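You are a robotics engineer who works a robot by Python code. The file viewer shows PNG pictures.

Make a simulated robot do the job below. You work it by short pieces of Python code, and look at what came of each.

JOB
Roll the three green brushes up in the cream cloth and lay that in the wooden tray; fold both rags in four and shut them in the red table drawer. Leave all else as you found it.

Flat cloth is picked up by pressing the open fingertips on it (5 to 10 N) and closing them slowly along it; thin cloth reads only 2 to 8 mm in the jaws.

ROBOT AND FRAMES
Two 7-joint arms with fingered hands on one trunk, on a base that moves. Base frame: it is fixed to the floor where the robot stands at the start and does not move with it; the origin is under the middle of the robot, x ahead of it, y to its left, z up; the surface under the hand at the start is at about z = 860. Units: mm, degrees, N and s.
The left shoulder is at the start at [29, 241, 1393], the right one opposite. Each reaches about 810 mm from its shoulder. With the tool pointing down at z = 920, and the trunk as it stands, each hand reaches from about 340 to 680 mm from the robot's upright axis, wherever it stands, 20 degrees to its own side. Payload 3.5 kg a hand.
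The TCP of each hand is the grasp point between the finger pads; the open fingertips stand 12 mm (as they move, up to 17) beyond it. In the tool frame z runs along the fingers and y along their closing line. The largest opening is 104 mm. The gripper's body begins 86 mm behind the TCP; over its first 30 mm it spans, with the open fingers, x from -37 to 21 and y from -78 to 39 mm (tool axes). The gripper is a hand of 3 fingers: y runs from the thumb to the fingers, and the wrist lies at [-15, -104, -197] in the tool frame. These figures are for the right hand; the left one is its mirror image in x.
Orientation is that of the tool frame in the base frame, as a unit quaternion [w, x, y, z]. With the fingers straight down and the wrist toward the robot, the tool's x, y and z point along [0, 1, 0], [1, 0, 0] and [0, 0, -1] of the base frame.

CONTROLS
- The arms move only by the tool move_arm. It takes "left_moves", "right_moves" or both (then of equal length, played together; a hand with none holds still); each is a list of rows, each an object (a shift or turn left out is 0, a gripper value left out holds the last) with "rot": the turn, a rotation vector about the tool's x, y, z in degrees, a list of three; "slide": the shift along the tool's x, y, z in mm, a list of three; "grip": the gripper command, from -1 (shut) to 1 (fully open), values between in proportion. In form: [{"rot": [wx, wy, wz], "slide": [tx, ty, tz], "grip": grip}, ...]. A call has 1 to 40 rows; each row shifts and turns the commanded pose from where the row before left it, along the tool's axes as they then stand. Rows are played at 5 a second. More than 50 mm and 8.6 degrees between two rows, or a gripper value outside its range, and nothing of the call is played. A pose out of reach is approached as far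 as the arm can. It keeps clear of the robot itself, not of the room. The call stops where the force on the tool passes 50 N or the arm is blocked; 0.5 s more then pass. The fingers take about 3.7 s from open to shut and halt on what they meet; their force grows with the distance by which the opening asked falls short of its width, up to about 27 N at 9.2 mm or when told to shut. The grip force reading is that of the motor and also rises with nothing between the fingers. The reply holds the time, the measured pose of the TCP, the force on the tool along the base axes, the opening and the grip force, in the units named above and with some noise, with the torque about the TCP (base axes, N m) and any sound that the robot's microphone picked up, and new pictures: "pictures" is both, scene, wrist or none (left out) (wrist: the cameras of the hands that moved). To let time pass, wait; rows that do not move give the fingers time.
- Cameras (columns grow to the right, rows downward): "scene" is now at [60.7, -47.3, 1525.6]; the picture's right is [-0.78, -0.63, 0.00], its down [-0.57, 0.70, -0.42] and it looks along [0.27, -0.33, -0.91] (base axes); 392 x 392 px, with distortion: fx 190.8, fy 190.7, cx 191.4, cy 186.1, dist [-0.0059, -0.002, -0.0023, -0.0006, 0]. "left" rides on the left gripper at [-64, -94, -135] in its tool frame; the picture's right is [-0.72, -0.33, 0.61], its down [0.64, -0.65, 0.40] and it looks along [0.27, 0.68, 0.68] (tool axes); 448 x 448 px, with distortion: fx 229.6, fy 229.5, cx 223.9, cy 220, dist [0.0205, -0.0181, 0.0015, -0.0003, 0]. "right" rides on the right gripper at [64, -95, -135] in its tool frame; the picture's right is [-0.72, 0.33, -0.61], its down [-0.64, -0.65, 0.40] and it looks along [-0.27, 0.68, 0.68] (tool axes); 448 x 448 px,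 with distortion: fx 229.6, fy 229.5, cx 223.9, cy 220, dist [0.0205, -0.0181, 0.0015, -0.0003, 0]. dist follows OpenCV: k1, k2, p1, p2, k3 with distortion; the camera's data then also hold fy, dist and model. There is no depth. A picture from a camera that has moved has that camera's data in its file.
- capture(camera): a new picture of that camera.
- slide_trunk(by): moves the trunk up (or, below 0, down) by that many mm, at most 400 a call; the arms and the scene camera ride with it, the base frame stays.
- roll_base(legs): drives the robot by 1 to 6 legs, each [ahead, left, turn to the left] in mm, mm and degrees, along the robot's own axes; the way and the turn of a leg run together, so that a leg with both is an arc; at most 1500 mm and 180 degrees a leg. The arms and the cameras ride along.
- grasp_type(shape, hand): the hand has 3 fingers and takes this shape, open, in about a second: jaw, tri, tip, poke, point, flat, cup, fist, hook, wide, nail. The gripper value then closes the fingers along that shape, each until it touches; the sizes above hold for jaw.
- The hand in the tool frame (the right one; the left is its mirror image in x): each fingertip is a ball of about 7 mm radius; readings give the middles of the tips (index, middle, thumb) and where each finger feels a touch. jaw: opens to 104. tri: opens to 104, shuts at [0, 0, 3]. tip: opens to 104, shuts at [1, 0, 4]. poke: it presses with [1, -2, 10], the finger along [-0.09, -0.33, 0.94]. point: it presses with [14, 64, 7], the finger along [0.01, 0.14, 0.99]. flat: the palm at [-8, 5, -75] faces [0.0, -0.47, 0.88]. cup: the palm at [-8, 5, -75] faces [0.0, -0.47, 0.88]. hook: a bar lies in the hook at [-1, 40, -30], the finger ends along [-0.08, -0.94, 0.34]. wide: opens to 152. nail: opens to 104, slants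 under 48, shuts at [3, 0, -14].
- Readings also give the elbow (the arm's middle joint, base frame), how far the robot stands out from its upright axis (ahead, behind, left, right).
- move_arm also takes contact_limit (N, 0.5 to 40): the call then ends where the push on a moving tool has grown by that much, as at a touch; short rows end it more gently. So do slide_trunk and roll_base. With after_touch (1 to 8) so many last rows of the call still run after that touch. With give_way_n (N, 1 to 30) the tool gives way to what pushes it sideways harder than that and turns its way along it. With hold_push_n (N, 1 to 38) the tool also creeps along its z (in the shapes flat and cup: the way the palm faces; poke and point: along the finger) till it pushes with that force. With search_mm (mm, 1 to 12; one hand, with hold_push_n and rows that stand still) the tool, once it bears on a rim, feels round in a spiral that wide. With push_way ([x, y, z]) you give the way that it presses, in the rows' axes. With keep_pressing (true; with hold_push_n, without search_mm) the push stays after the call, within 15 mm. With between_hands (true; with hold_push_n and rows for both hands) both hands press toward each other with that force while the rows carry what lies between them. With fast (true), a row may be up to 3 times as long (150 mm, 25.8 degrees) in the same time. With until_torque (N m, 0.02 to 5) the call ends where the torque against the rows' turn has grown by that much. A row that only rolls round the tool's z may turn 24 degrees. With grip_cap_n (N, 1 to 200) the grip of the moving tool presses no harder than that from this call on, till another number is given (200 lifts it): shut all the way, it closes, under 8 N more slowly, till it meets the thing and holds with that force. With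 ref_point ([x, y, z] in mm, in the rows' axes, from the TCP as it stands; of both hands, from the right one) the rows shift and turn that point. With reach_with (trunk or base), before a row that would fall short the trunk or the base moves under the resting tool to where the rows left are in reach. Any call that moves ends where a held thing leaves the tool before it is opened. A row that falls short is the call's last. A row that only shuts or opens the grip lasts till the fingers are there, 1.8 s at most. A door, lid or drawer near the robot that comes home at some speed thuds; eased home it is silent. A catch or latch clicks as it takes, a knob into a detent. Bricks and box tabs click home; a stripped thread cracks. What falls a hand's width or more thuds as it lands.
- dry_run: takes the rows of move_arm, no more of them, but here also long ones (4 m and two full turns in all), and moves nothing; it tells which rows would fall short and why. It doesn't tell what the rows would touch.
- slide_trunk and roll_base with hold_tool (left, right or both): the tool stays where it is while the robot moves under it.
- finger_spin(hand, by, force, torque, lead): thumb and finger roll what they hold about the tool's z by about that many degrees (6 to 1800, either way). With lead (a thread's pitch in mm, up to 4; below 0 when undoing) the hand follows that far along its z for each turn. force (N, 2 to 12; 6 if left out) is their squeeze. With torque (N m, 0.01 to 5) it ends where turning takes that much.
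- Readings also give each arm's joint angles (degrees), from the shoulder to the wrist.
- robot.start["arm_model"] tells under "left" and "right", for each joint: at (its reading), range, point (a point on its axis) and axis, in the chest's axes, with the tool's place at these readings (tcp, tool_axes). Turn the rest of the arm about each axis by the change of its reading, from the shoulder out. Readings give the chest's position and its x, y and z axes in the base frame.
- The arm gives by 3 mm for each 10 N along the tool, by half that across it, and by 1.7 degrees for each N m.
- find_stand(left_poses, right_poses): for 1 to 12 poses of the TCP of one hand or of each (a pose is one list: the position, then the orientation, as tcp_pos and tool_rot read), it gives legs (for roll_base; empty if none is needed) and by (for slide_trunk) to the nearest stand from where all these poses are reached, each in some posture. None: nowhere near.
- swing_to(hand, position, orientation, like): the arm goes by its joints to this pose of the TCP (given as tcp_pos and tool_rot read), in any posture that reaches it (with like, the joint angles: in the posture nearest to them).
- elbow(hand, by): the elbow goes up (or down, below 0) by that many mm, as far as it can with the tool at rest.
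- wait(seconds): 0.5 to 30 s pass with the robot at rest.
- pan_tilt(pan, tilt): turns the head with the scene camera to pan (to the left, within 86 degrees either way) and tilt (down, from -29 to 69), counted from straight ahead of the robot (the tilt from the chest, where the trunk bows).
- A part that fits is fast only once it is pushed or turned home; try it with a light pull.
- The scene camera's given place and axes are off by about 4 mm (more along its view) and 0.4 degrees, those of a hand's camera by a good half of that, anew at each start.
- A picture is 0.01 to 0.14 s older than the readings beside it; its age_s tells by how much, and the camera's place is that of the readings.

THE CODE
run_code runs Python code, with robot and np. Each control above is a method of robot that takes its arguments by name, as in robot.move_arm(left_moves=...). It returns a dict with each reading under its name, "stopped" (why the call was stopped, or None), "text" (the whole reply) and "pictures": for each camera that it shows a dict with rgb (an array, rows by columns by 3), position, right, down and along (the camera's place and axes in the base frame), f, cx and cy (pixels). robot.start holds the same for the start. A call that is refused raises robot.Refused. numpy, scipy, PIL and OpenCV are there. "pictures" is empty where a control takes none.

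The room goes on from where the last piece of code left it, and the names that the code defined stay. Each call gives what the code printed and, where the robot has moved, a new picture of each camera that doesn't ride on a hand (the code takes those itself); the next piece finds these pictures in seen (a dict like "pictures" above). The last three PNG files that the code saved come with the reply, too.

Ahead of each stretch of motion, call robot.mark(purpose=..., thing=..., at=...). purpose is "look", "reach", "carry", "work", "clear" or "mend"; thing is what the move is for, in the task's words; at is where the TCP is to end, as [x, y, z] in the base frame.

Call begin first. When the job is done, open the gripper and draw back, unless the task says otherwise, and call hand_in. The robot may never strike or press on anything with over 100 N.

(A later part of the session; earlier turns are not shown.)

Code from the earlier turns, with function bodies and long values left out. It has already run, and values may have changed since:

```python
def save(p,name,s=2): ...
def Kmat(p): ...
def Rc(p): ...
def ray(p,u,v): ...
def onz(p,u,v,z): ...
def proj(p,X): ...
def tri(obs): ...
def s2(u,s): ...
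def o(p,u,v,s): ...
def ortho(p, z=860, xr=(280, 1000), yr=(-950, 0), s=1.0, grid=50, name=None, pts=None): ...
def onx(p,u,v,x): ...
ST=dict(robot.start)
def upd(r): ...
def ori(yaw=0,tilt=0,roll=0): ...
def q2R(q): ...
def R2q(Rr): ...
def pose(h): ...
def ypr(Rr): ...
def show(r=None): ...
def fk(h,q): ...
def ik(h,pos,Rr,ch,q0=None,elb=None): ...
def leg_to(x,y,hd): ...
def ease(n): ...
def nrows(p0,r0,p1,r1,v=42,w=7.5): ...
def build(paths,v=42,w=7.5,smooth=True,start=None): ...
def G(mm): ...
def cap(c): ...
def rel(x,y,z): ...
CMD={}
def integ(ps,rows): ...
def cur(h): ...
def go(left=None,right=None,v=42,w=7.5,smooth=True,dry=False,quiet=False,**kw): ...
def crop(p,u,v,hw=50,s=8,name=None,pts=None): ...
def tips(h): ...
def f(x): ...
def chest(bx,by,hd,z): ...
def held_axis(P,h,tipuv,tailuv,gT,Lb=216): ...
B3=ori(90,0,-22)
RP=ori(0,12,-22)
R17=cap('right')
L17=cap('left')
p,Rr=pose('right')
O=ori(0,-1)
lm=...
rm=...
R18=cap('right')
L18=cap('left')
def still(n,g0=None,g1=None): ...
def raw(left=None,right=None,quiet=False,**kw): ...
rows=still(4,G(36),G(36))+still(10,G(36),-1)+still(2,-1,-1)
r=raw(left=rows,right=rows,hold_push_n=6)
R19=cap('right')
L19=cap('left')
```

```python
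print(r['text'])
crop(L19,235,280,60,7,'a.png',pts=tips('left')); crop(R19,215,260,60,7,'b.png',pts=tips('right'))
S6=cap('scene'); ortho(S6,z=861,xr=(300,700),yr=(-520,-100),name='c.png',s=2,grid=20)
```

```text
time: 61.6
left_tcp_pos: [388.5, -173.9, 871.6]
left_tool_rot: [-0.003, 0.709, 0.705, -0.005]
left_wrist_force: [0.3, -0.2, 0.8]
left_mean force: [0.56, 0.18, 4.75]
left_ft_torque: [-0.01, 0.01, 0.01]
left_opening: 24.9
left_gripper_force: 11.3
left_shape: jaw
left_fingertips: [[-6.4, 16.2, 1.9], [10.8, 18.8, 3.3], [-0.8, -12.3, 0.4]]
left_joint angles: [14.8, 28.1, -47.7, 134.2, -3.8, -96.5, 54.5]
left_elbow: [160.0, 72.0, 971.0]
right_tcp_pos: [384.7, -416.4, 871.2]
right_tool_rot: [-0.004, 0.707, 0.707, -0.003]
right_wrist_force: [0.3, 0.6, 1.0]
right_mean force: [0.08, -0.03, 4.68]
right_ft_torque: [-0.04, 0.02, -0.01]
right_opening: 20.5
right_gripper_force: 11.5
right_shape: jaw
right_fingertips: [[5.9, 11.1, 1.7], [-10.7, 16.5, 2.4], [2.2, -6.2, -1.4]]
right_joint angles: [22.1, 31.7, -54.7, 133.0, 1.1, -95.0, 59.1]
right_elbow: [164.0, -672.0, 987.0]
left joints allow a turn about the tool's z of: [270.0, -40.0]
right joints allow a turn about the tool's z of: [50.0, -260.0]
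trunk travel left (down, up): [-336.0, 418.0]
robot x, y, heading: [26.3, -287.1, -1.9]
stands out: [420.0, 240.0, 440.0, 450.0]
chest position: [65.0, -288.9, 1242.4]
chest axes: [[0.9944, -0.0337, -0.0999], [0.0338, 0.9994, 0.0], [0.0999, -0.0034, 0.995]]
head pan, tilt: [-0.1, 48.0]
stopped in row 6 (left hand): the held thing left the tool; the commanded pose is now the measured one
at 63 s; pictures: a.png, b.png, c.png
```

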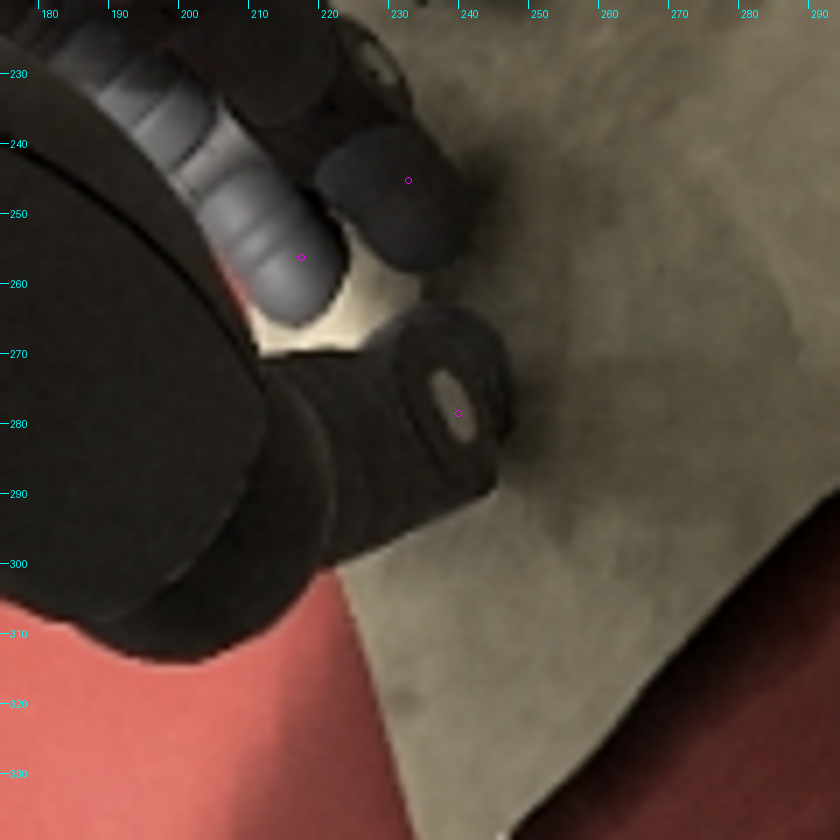

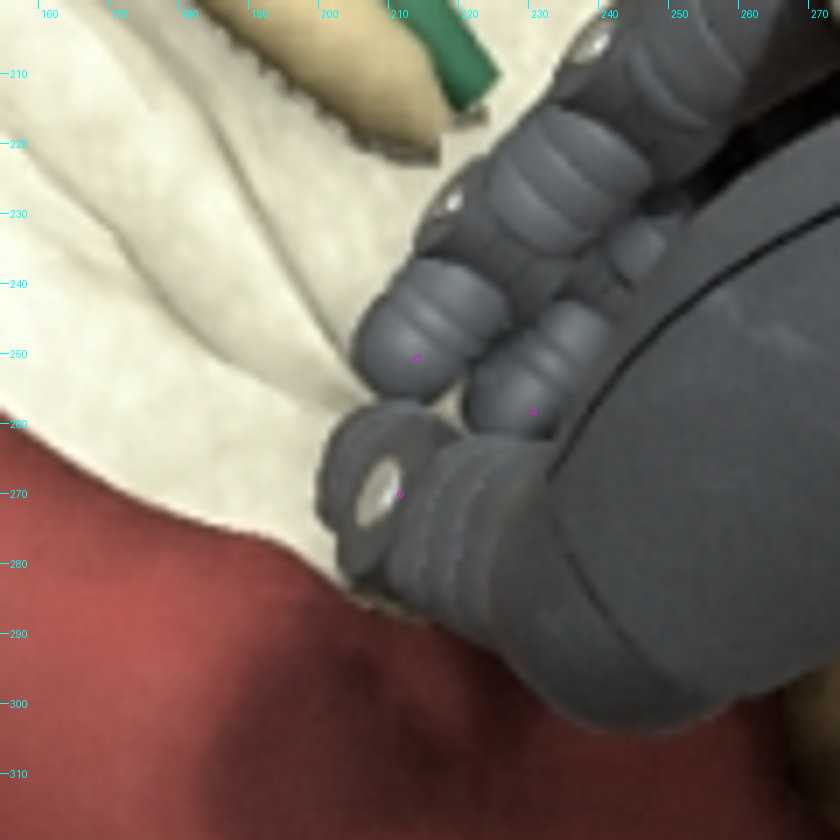

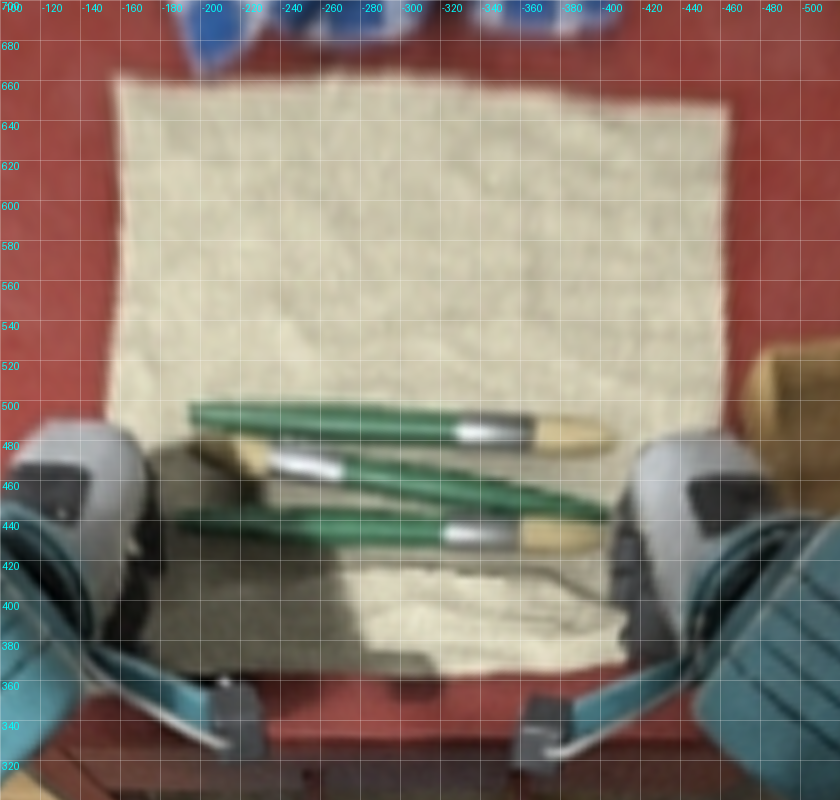

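```python
robot.mark(purpose="mend",thing="pinch the near edge of the cream cloth",at=[388,-171,870])
CMD.clear(); p,Rr=pose('right'); OL=ori(0,0.5)
lm=[([388,-174,880],O,G(30),1),([388,-171,882],OL,G(56),5),([388,-171,876],OL,G(56),2)]
rm=[(p+[0,0,-1.5],Rr,G(14),1),(p+[0,0,-2.5],Rr,-1,5),(p+[0,0,-2],Rr,-1,2)]
r=go(left=lm,right=rm); print(ST['left_fingertips'],ST['right_fingertips'])
R20=cap('right'); L20=cap('left'); crop(R20,215,260,60,7,'b.png',pts=tips('right'))
ortho(L20,z=861,xr=(300,520),yr=(-320,-100),name='a.png',s=4,grid=20,pts=tips('left'))
```

```text
t 64.6 stopped None base [26.3, -287.1, -1.9] chest [64.7, -288.7, 1242.5] out [420.0, 240.0, 440.0, 450.0]
  left [387.8, -170.8, 875.7] [ 0.2  0.4 -0.2] F [0.1, 0.0, 0.1] open 54.3 gf 0.0 elb [157.0, 74.0, 971.0] q [14.3, 28.5, -47.5, 135.3, -4.9, -96.7, 54.8]
  right [385.4, -415.1, 872.4] [ 0.  -0.5  0.3] F [0.3, 1.4, 6.9] open 0.0 gf 26.9 elb [165.0, -671.0, 987.0] q [22.2, 31.6, -54.6, 133.0, 1.1, -94.9, 59.1]
[[-5.8, 34.1, 3.7], [10.8, 35.2, 3.5], [-0.2, -36.3, 3.5]] [[6.6, 3.2, 3.9], [-12.9, -0.3, 1.3], [-0.6, -4.4, 2.4]]
at 65 s; pictures: scene, b.png, a.png
```

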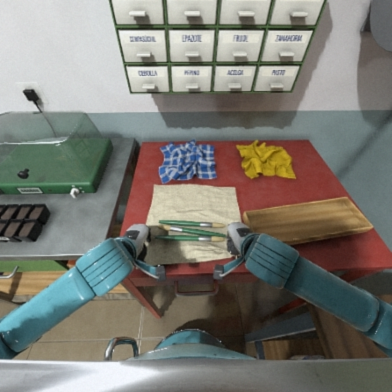

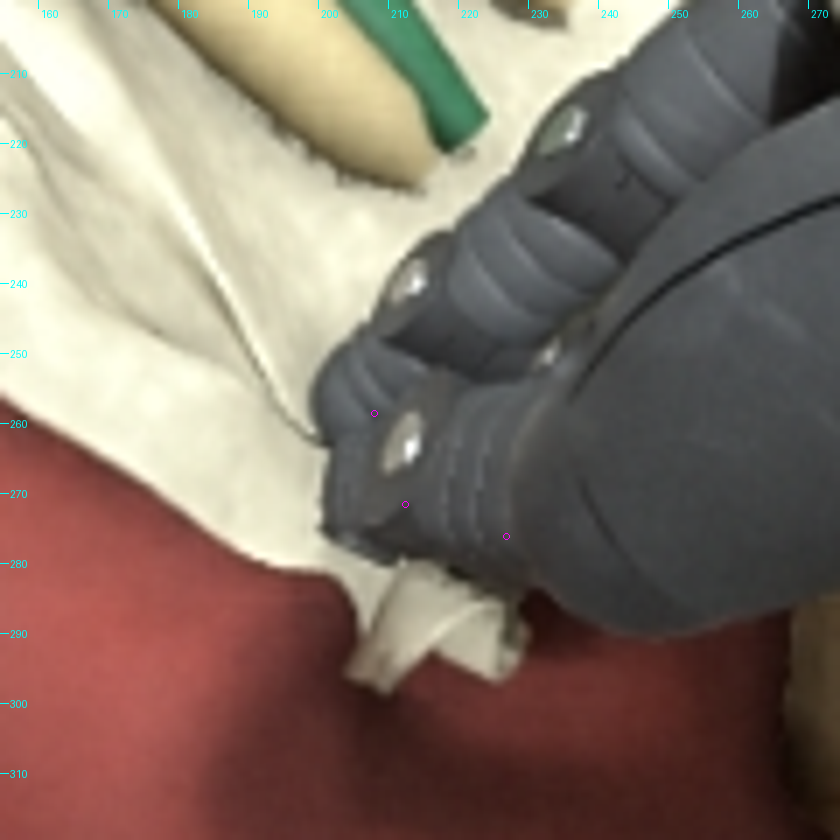

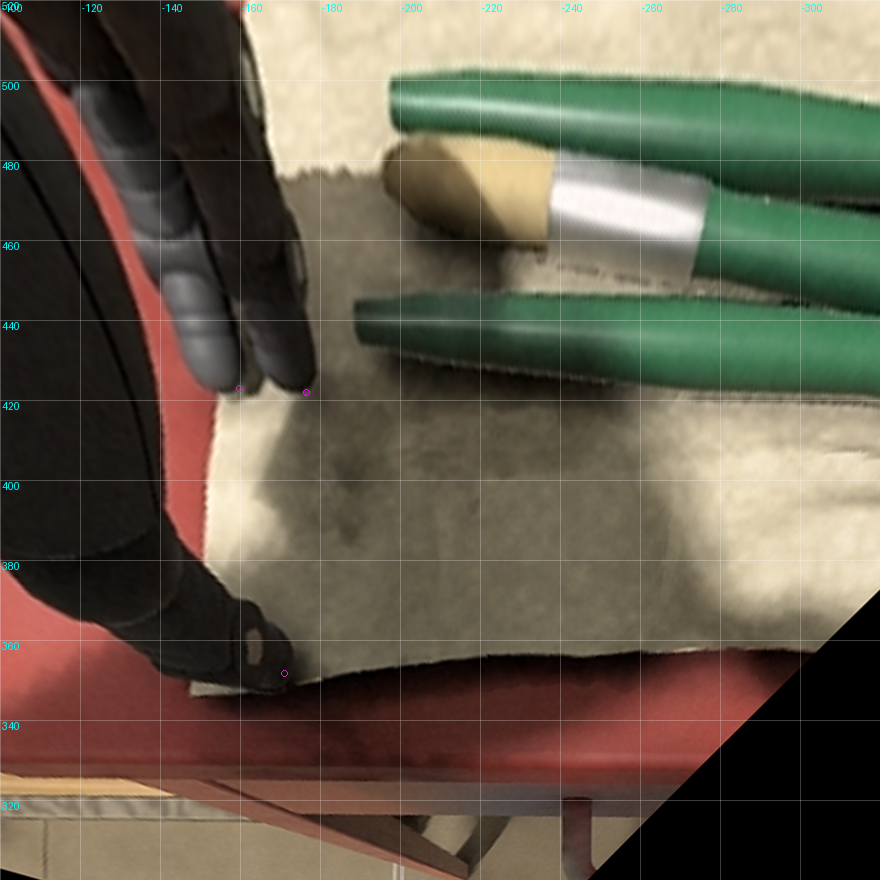

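```python
r=go(left=[([392,-173,873.5],OL,G(56),1),([392,-173,870],OL,G(56),3)],smooth=False); print(ST['left_fingertips'])
r=go(left=[([392,-173,870-0.12*i],OL,G(56-4*(i+1)),1) for i in range(14)]+[([392,-173,869],OL,-1,2)],smooth=False); print(ST['left_fingertips'])
L21=cap('left'); crop(L21,235,270,70,6,'a.png',pts=tips('left')); save(L21,'b.png',2)
```

```text
t 65.9 stopped None base [26.3, -287.1, -1.9] chest [64.5, -288.7, 1242.6] out [430.0, 240.0, 440.0, 450.0]
  left [392.5, -173.1, 872.2] [0.2 0.4 0.2] F [-0.5, 0.7, 4.5] open 55.5 gf 0.1 elb [160.0, 70.0, 970.0] q [14.9, 27.7, -47.8, 133.7, -5.2, -96.4, 54.5]
  right [385.4, -415.1, 872.4] [ 0.  -0.5  0.3] F [0.7, 1.4, 7.4] open 0.0 gf 27.0 elb [164.0, -671.0, 987.0] q [22.2, 31.6, -54.6, 132.9, 1.1, -94.9, 59.1]
[[-5.8, 34.1, 3.7], [10.8, 35.2, 3.5], [1.0, -35.7, 2.4]]
t 71.5 stopped None base [26.3, -287.0, -1.9] chest [64.6, -288.8, 1242.5] out [410.0, 240.0, 440.0, 450.0]
  left [393.1, -172.5, 871.0] [0.2 0.8 0.2] F [0.4, 0.7, 4.6] open 5.1 gf 27.3 elb [159.0, 72.0, 971.0] q [14.6, 28.1, -47.9, 133.7, -5.6, -95.6, 54.7]
  right [385.4, -415.2, 872.4] [ 0.  -0.5  0.3] F [0.5, 1.5, 7.0] open 0.0 gf 26.4 elb [164.0, -671.0, 987.0] q [22.2, 31.6, -54.6, 133.0, 1.1, -94.9, 59.1]
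[[-12.8, 7.8, 2.8], [11.0, 3.9, 0.9], [-3.1, 0.1, -1.3]]
at 71 s; pictures: scene, a.png, b.png
```

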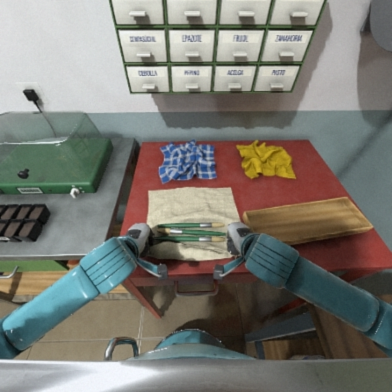

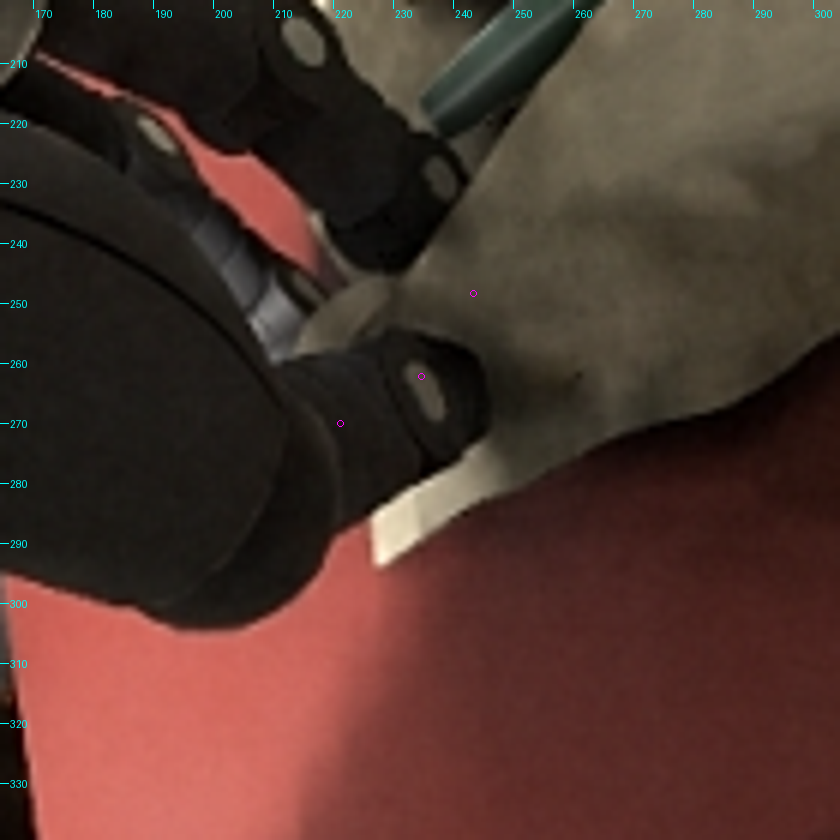

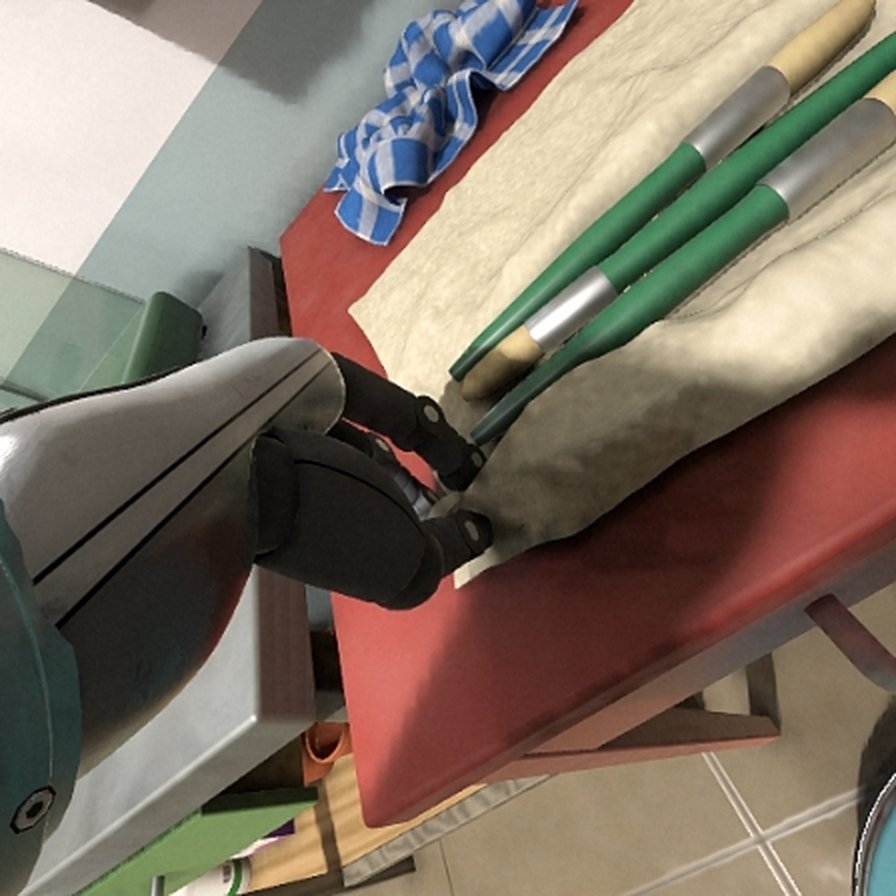

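```python
robot.mark(purpose="work",thing="fold the cloth's edge over the brushes",at=[405,-415,905])
r=go(left=[([396,-172,885],ori(0,0),-1,2),([405,-170,903],ori(0,-5),-1,2)],right=[([389,-415,885],ori(0,0),-1,2),([403,-417,903],ori(0,-5),-1,2)],v=15); print(ST['left_fingertips'],ST['right_fingertips'])
L22=cap('left');R22=cap('right'); save(L22,'a.png',2); save(R22,'b.png',2)
S7=cap('scene'); ortho(S7,z=865,xr=(300,700),yr=(-520,-100),name='c.png',s=2,grid=20)
```

```text
t 72.8 stopped None base [26.3, -287.1, -1.9] chest [65.0, -289.0, 1242.5] out [430.0, 240.0, 420.0, 440.0]
  left [405.0, -170.4, 903.0] [-0.1 -4.8  0.2] F [-0.3, -0.8, -0.6] open 3.0 gf 26.7 elb [192.0, 55.0, 974.0] q [21.1, 24.4, -42.4, 133.7, 4.9, -105.8, 50.2]
  right [403.0, -417.3, 903.0] [ 0.  -5.1  0.1] F [0.2, 0.5, 0.1] open 0.0 gf 26.9 elb [196.1, -657.0, 993.0] q [28.4, 28.1, -49.1, 131.7, 11.6, -102.9, 55.2]
[[-7.5, 13.1, 4.1], [9.9, 6.2, 1.8], [-2.7, 0.6, 0.2]] [[6.4, 2.3, 3.9], [-12.9, -0.3, 1.3], [-0.6, -4.4, 2.4]]
at 73 s; pictures: scene, a.png, b.png, c.png
```

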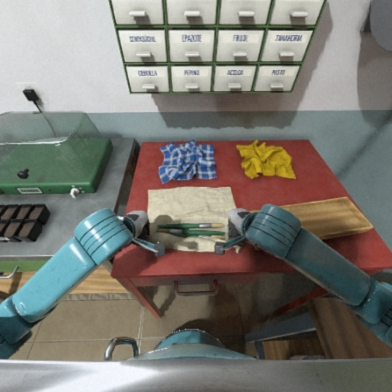

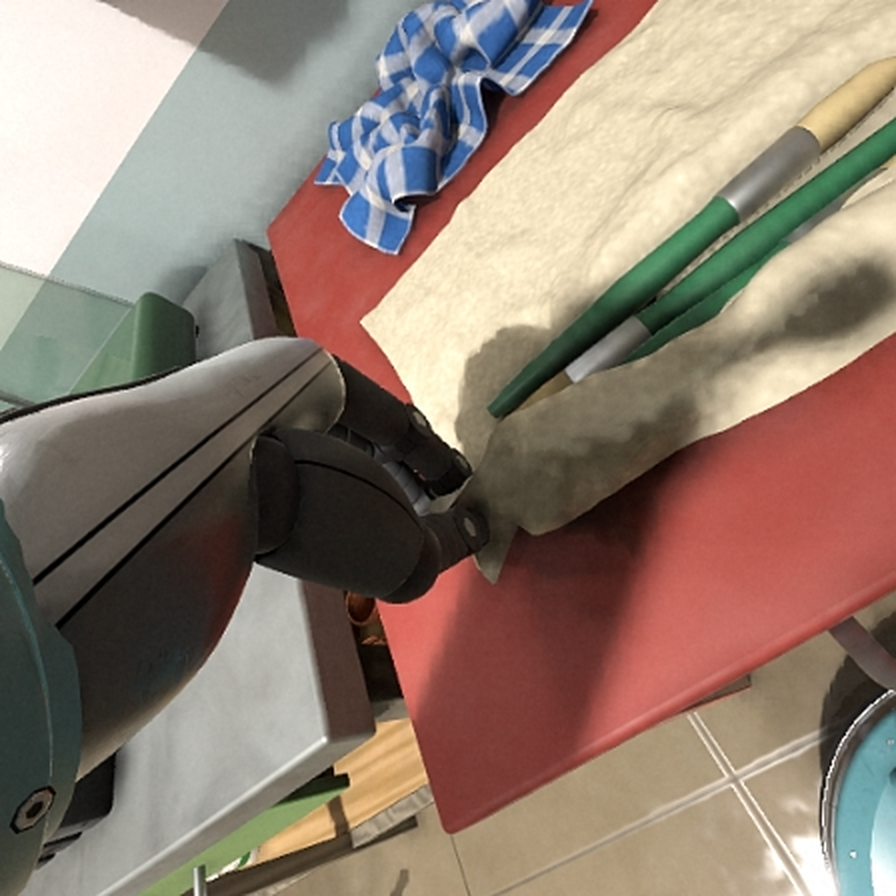

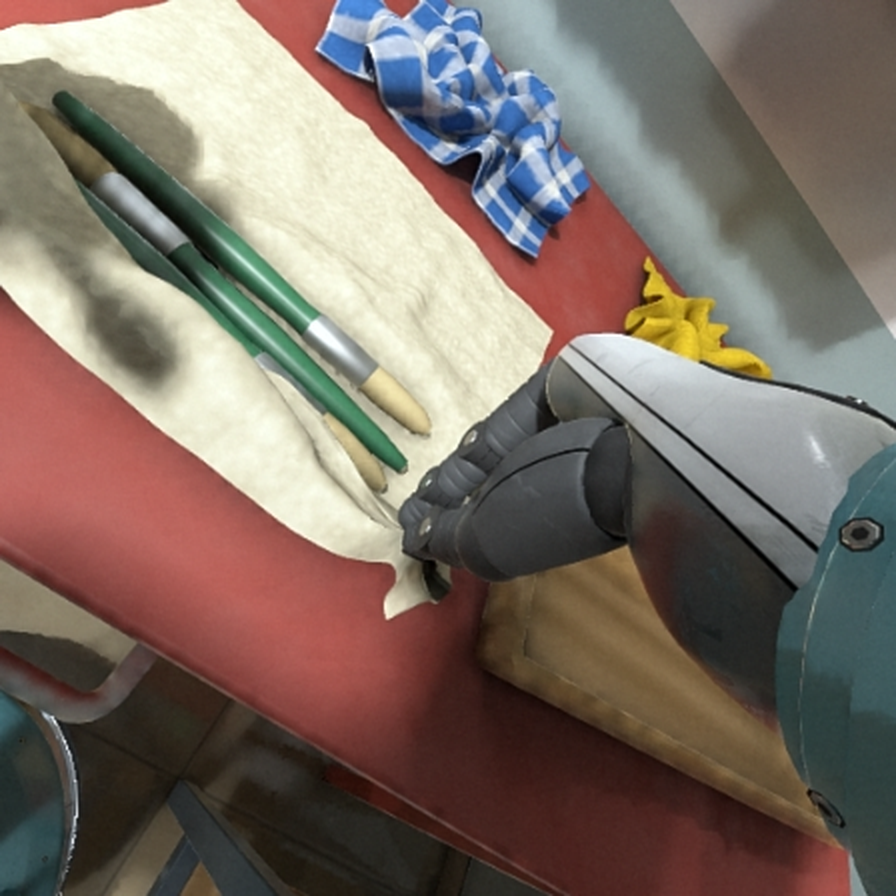

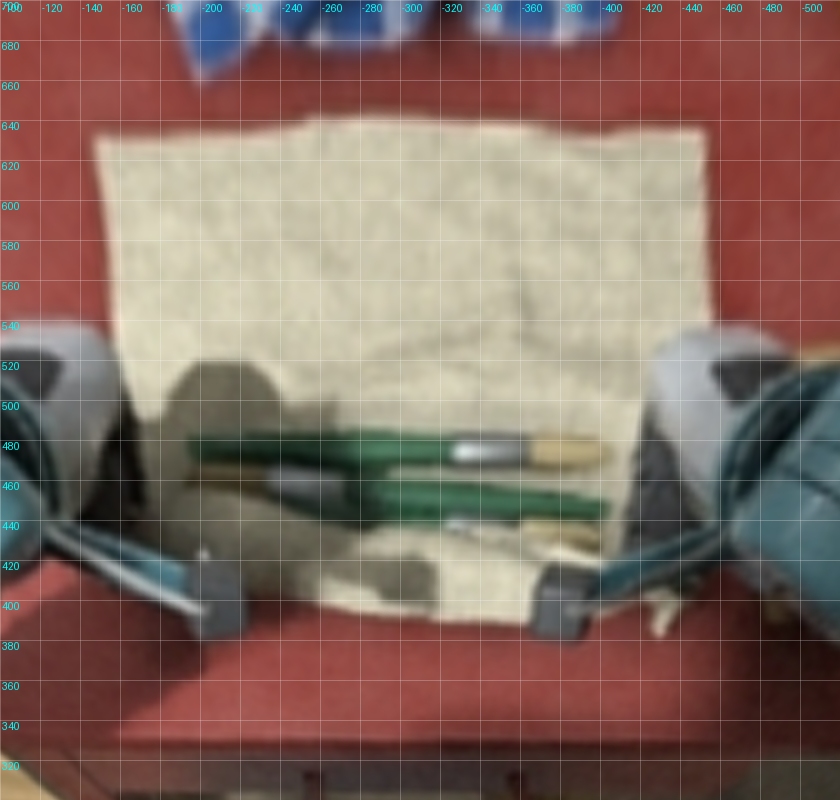

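```python
robot.mark(purpose="work",thing="fold the cloth's edge over the brushes",at=[505,-418,897])
r=go(left=[([450,-169,908],ori(0,-6),-1),([500,-169,898],ori(0,-8),-1)],right=[([452,-418,908],ori(0,-6),-1),([503,-418,898],ori(0,-8),-1)],v=14); print(ST['left_fingertips'],ST['right_fingertips'])
L23=cap('left');R23=cap('right'); save(L23,'a.png',2); save(R23,'b.png',2)
S8=cap('scene'); ortho(S8,z=870,xr=(300,700),yr=(-520,-100),name='c.png',s=2,grid=20)
```

```text
t 75.1 stopped None base [26.3, -287.1, -1.9] chest [65.2, -288.9, 1242.1] out [530.0, 240.0, 400.0, 400.0]
  left [500.7, -168.9, 898.1] [-0.1 -7.9 -0. ] F [-0.7, -1.4, 0.0] open 3.0 gf 27.1 elb [250.0, 33.0, 994.0] q [33.2, 20.1, -37.4, 112.2, 14.2, -98.7, 43.2]
  right [503.3, -417.6, 897.6] [-0.1 -7.9 -0.1] F [0.1, 0.9, -0.5] open 0.0 gf 27.0 elb [251.0, -628.0, 1012.0] q [39.5, 21.5, -44.8, 108.3, 19.1, -95.1, 46.2]
[[-7.5, 13.1, 4.1], [9.9, 6.2, 1.8], [-2.7, 0.6, 0.2]] [[6.4, 2.3, 3.9], [-12.9, -0.3, 1.3], [-0.6, -4.4, 2.4]]
at 75 s; pictures: scene, a.png, b.png, c.png
```

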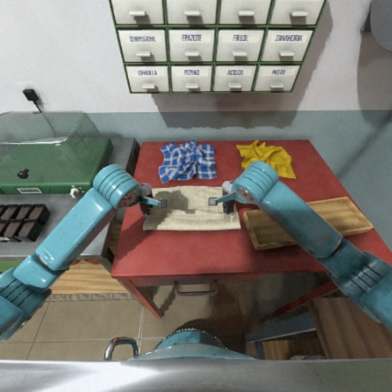

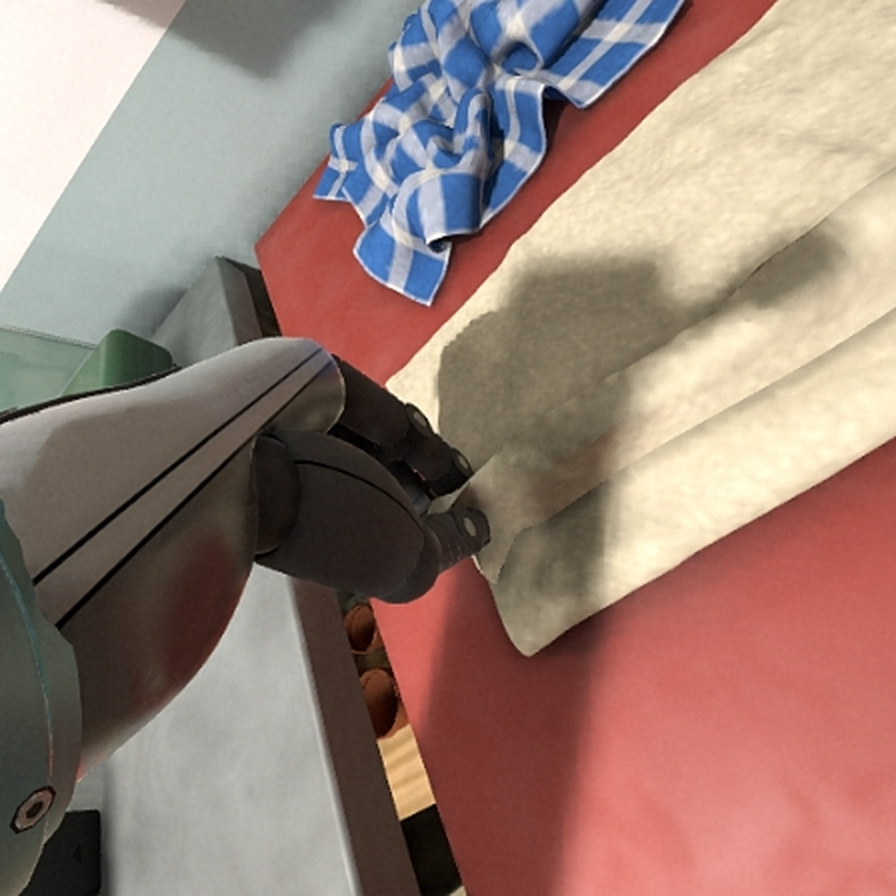

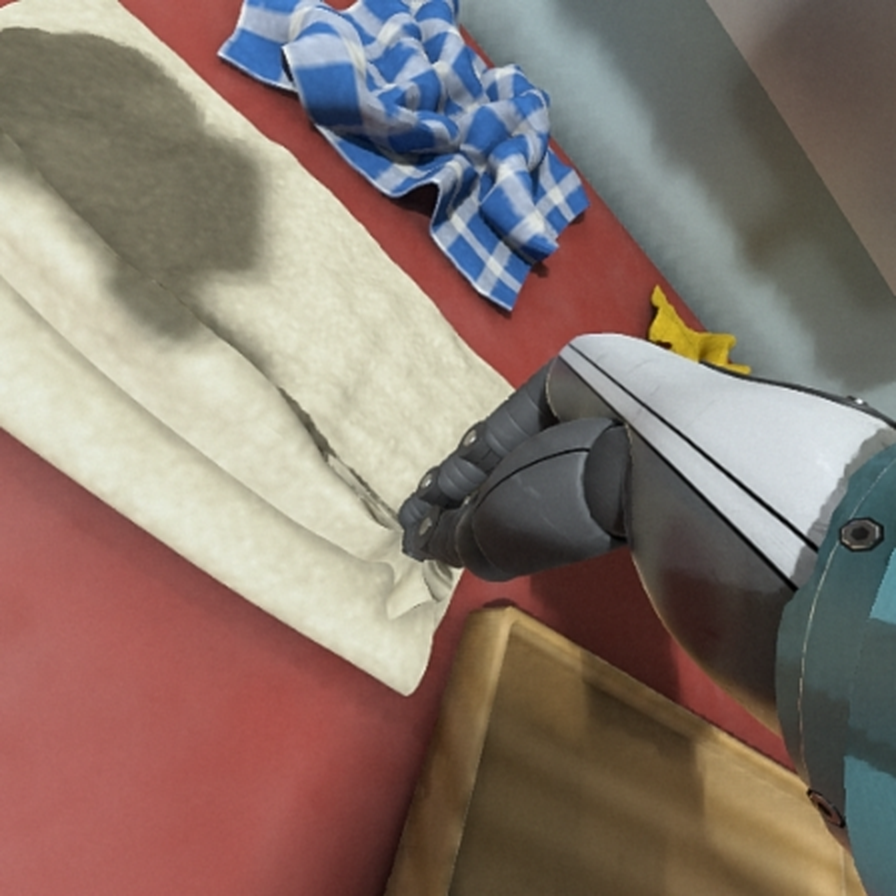

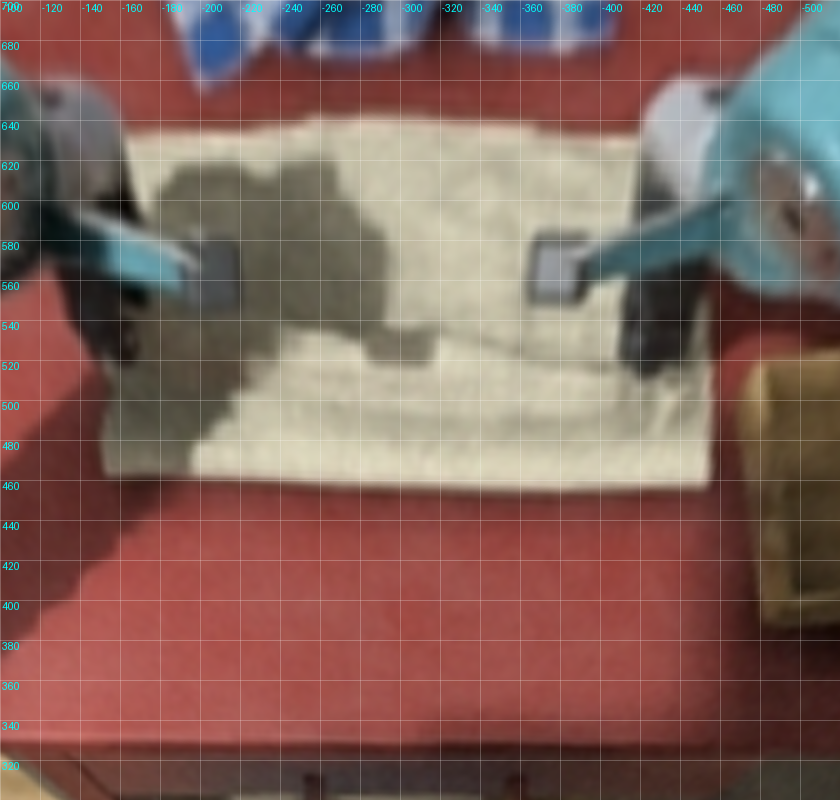

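```python
r=go(left=[([518,-169,889],ori(0,-9),-1),([526,-169,876],ori(0,-10),-1)],right=[([523,-418,889],ori(0,-9),-1),([534,-418,876],ori(0,-10),-1)],v=10)
L24=cap('left');R24=cap('right'); save(L24,'a.png',2); save(R24,'b.png',2)
S9=cap('scene'); ortho(S9,z=870,xr=(300,700),yr=(-520,-100),name='c.png',s=2,grid=20)
```

```text
t 76.8 stopped None base [26.3, -287.1, -1.9] chest [64.9, -288.9, 1242.1] out [570.0, 240.0, 390.0, 390.0]
  left [525.6, -169.3, 876.4] [  0.3 -10.1   0.1] F [-0.7, -1.4, 0.3] open 3.0 gf 26.5 elb [261.0, 22.0, 998.0] q [35.6, 18.0, -37.3, 102.5, 15.2, -94.3, 41.0]
  right [533.8, -417.9, 876.1] [  0.  -10.2   0.2] F [-0.4, 1.5, 1.6] open 0.0 gf 27.0 elb [264.0, -614.0, 1017.0] q [42.2, 18.7, -44.5, 96.7, 20.8, -89.8, 42.6]
at 77 s; pictures: scene, a.png, b.png, c.png
```

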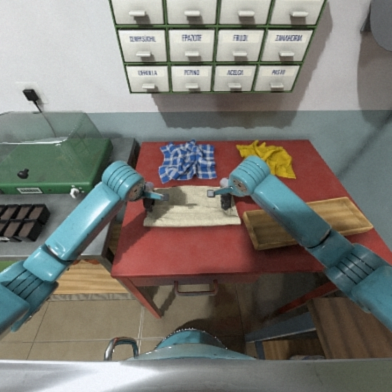

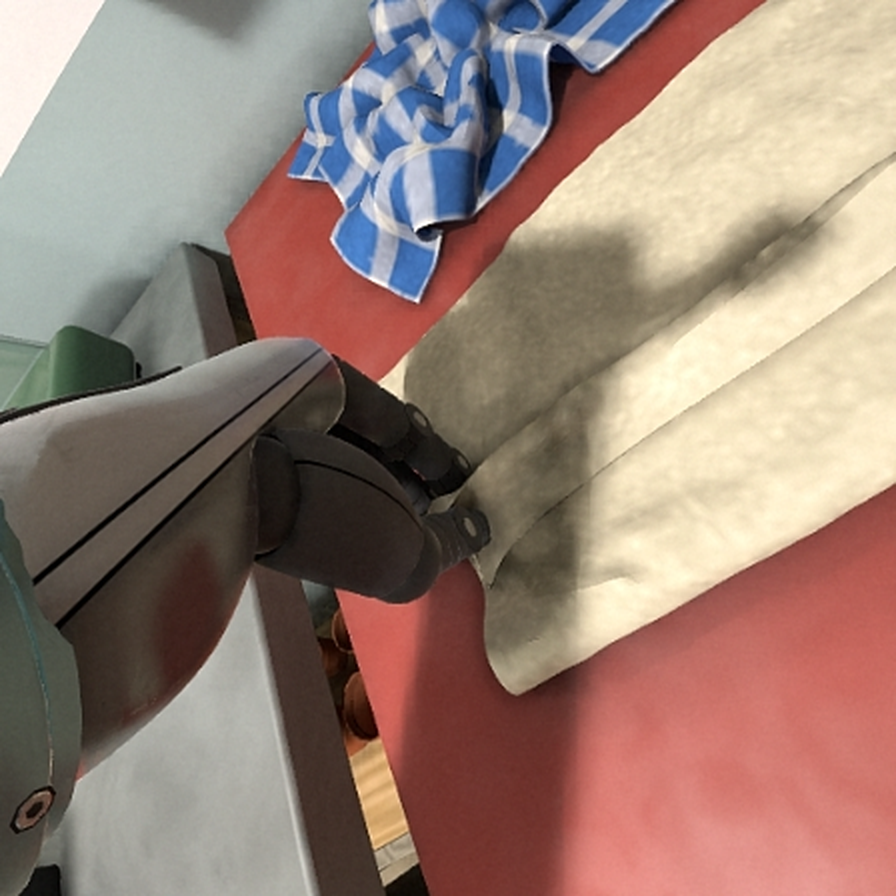

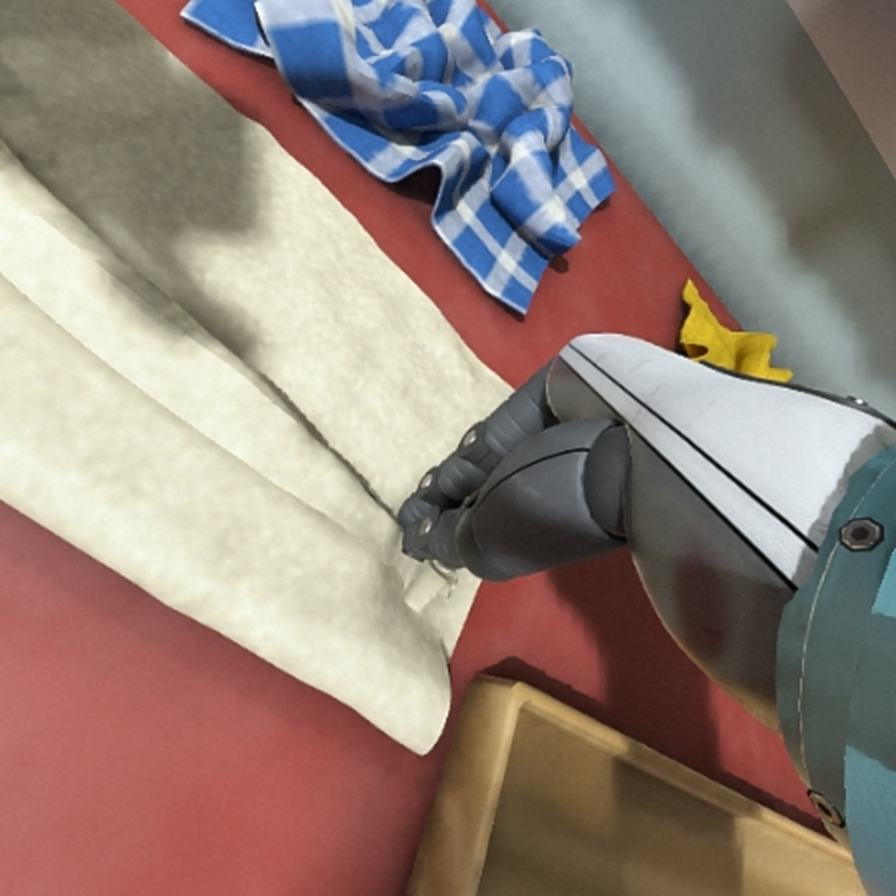

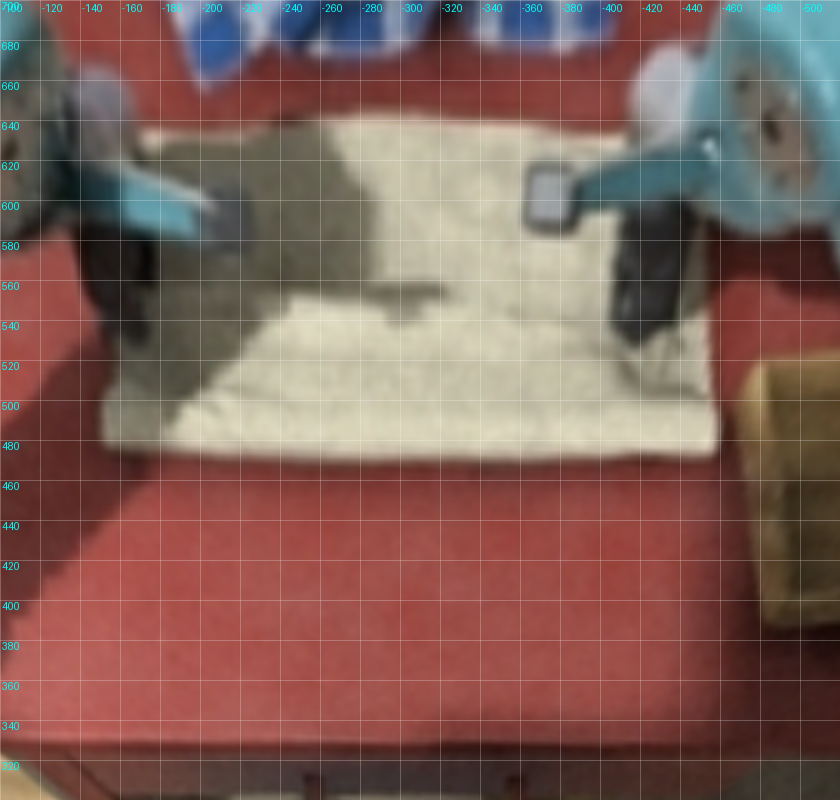

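```python
robot.mark(purpose="reach",thing="far edge of the cream cloth",at=[607,-415,890])
OL,OR=ori(-60,0.5),ori(60,0.5)
lm=[([524,-169,877],ori(0,-10),G(26),5),([527,-165,910],ori(-5,-8),G(40),3),([590,-178,912],ori(-50,0),G(46)),([606,-184,892],OL,G(46))]
rm=[([530,-418,877],ori(0,-10),G(26),5),([533,-422,910],ori(5,-8),G(40),3),([590,-422,912],ori(50,0),G(46)),([606,-416,892],OR,G(46))]
go(left=lm,right=rm,dry=True)
r=go(left=lm,right=rm)
L25=cap('left');R25=cap('right'); save(L25,'a.png',2); save(R25,'b.png',2)
S10=cap('scene'); ortho(S10,z=865,xr=(400,700),yr=(-520,-100),name='c.png',s=2.2,grid=20)
```

```text
17 rows; every row is in reach
left fingertips at the last pose, as now bent (base frame): [[607.0, -198.0, 888.0], [618.0, -183.0, 890.0], [605.0, -185.0, 892.0]]
right fingertips at the last pose, as now bent (base frame): [[602.0, -411.0, 888.0], [617.0, -422.0, 890.0], [605.0, -420.0, 889.0]]
t 81.8 stopped None base [26.3, -287.1, -1.9] chest [65.4, -289.0, 1241.9] out [630.0, 240.0, 410.0, 400.0]
  left [606.4, -183.4, 891.6] [-60.1   0.6  -0. ] F [0.0, 0.0, -0.2] open 44.3 gf 0.1 elb [315.0, 34.0, 1051.0] q [50.4, 20.7, -37.0, 73.9, 59.4, -69.9, -32.7]
  right [605.9, -415.6, 891.7] [60.2  0.6 -0.2] F [0.3, -0.2, 0.5] open 44.6 gf 0.1 elb [308.0, -624.0, 1068.0] q [55.5, 20.4, -44.1, 68.6, 65.5, -66.8, -36.0]
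at 82 s; pictures: scene, a.png, b.png, c.png
```

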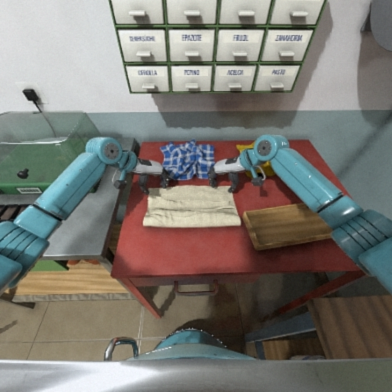

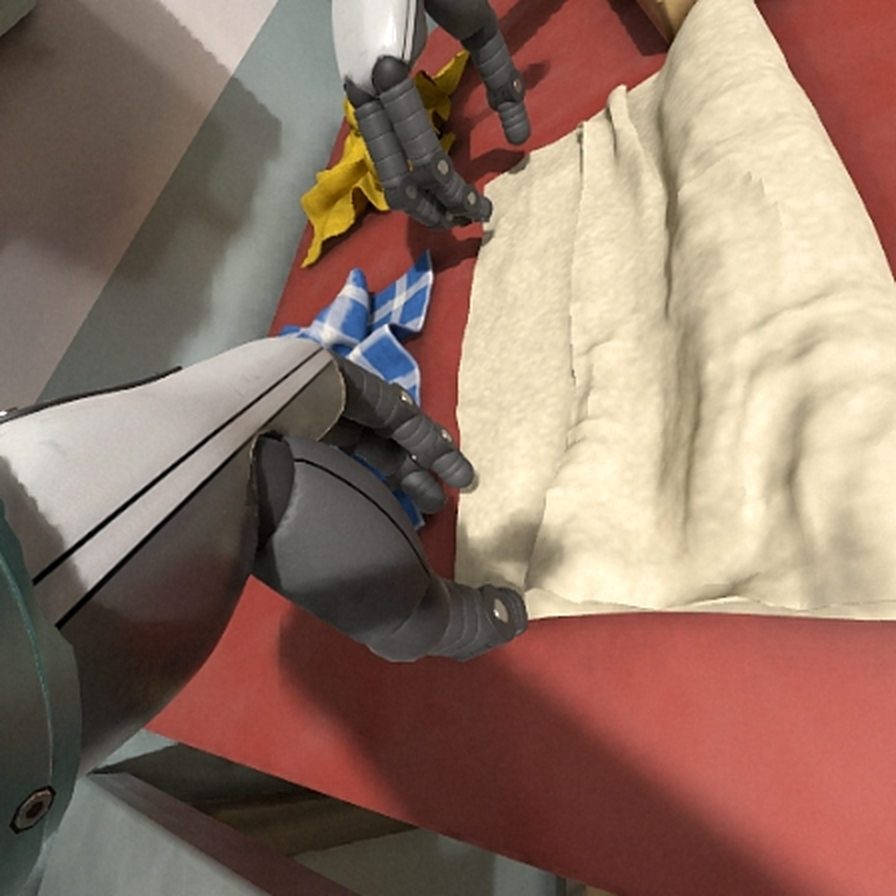

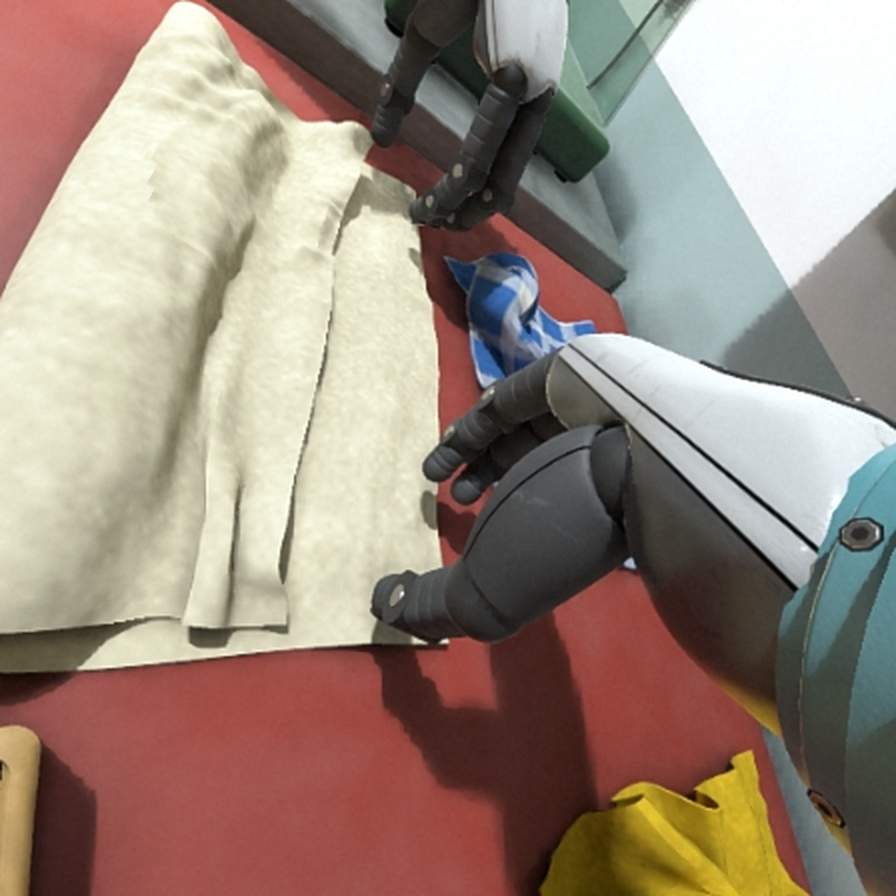

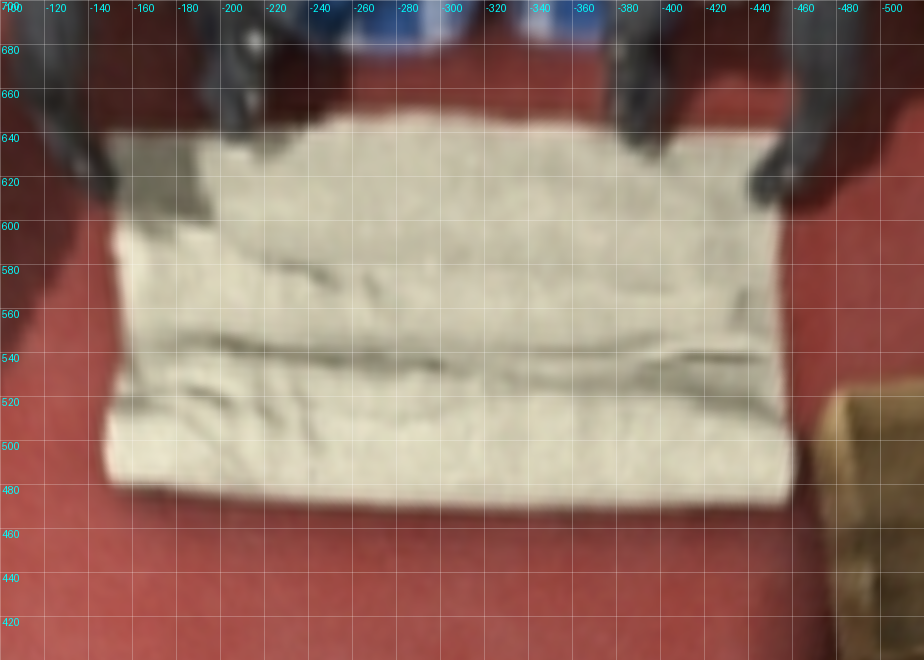

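```python
ortho(R25,z=863,xr=(440,680),yr=(-480,-120),name='a.png',s=2.6,grid=20)
ortho(L25,z=863,xr=(440,680),yr=(-480,-120),name='b.png',s=2.6,grid=20)
FL,FR=ori(-12,24),ori(12,24)
def tcp_for(pt,Rr,off): return np.array(pt,float)-Rr.apply(off)
pL=tcp_for([580,-230,883],FL,[0,106,-18]); pR=tcp_for([580,-365,883],FR,[0,106,-18]); print(pL,pR)
go(left=[(pL+[0,0,95],FL,1),(pL,FL,1),(pL-[85,0,0],FL,1)],right=[(pR+[0,0,95],FR,1),(pR,FR,1),(pR-[85,0,0],FR,1)],dry=True)
```

```text
[ 492.44154895 -211.3888767   823.4420976 ] [ 492.44154895 -383.6111233   823.4420976 ]
14 rows; every row is in reach
left fingertips at the last pose, as now bent (base frame): [[435.0, -223.0, 832.0], [438.0, -207.0, 832.0], [381.0, -205.0, 808.0]]
right fingertips at the last pose, as now bent (base frame): [[435.0, -372.0, 832.0], [438.0, -389.0, 832.0], [382.0, -390.0, 809.0]]
at 82 s; pictures: scene, a.png, b.png
```

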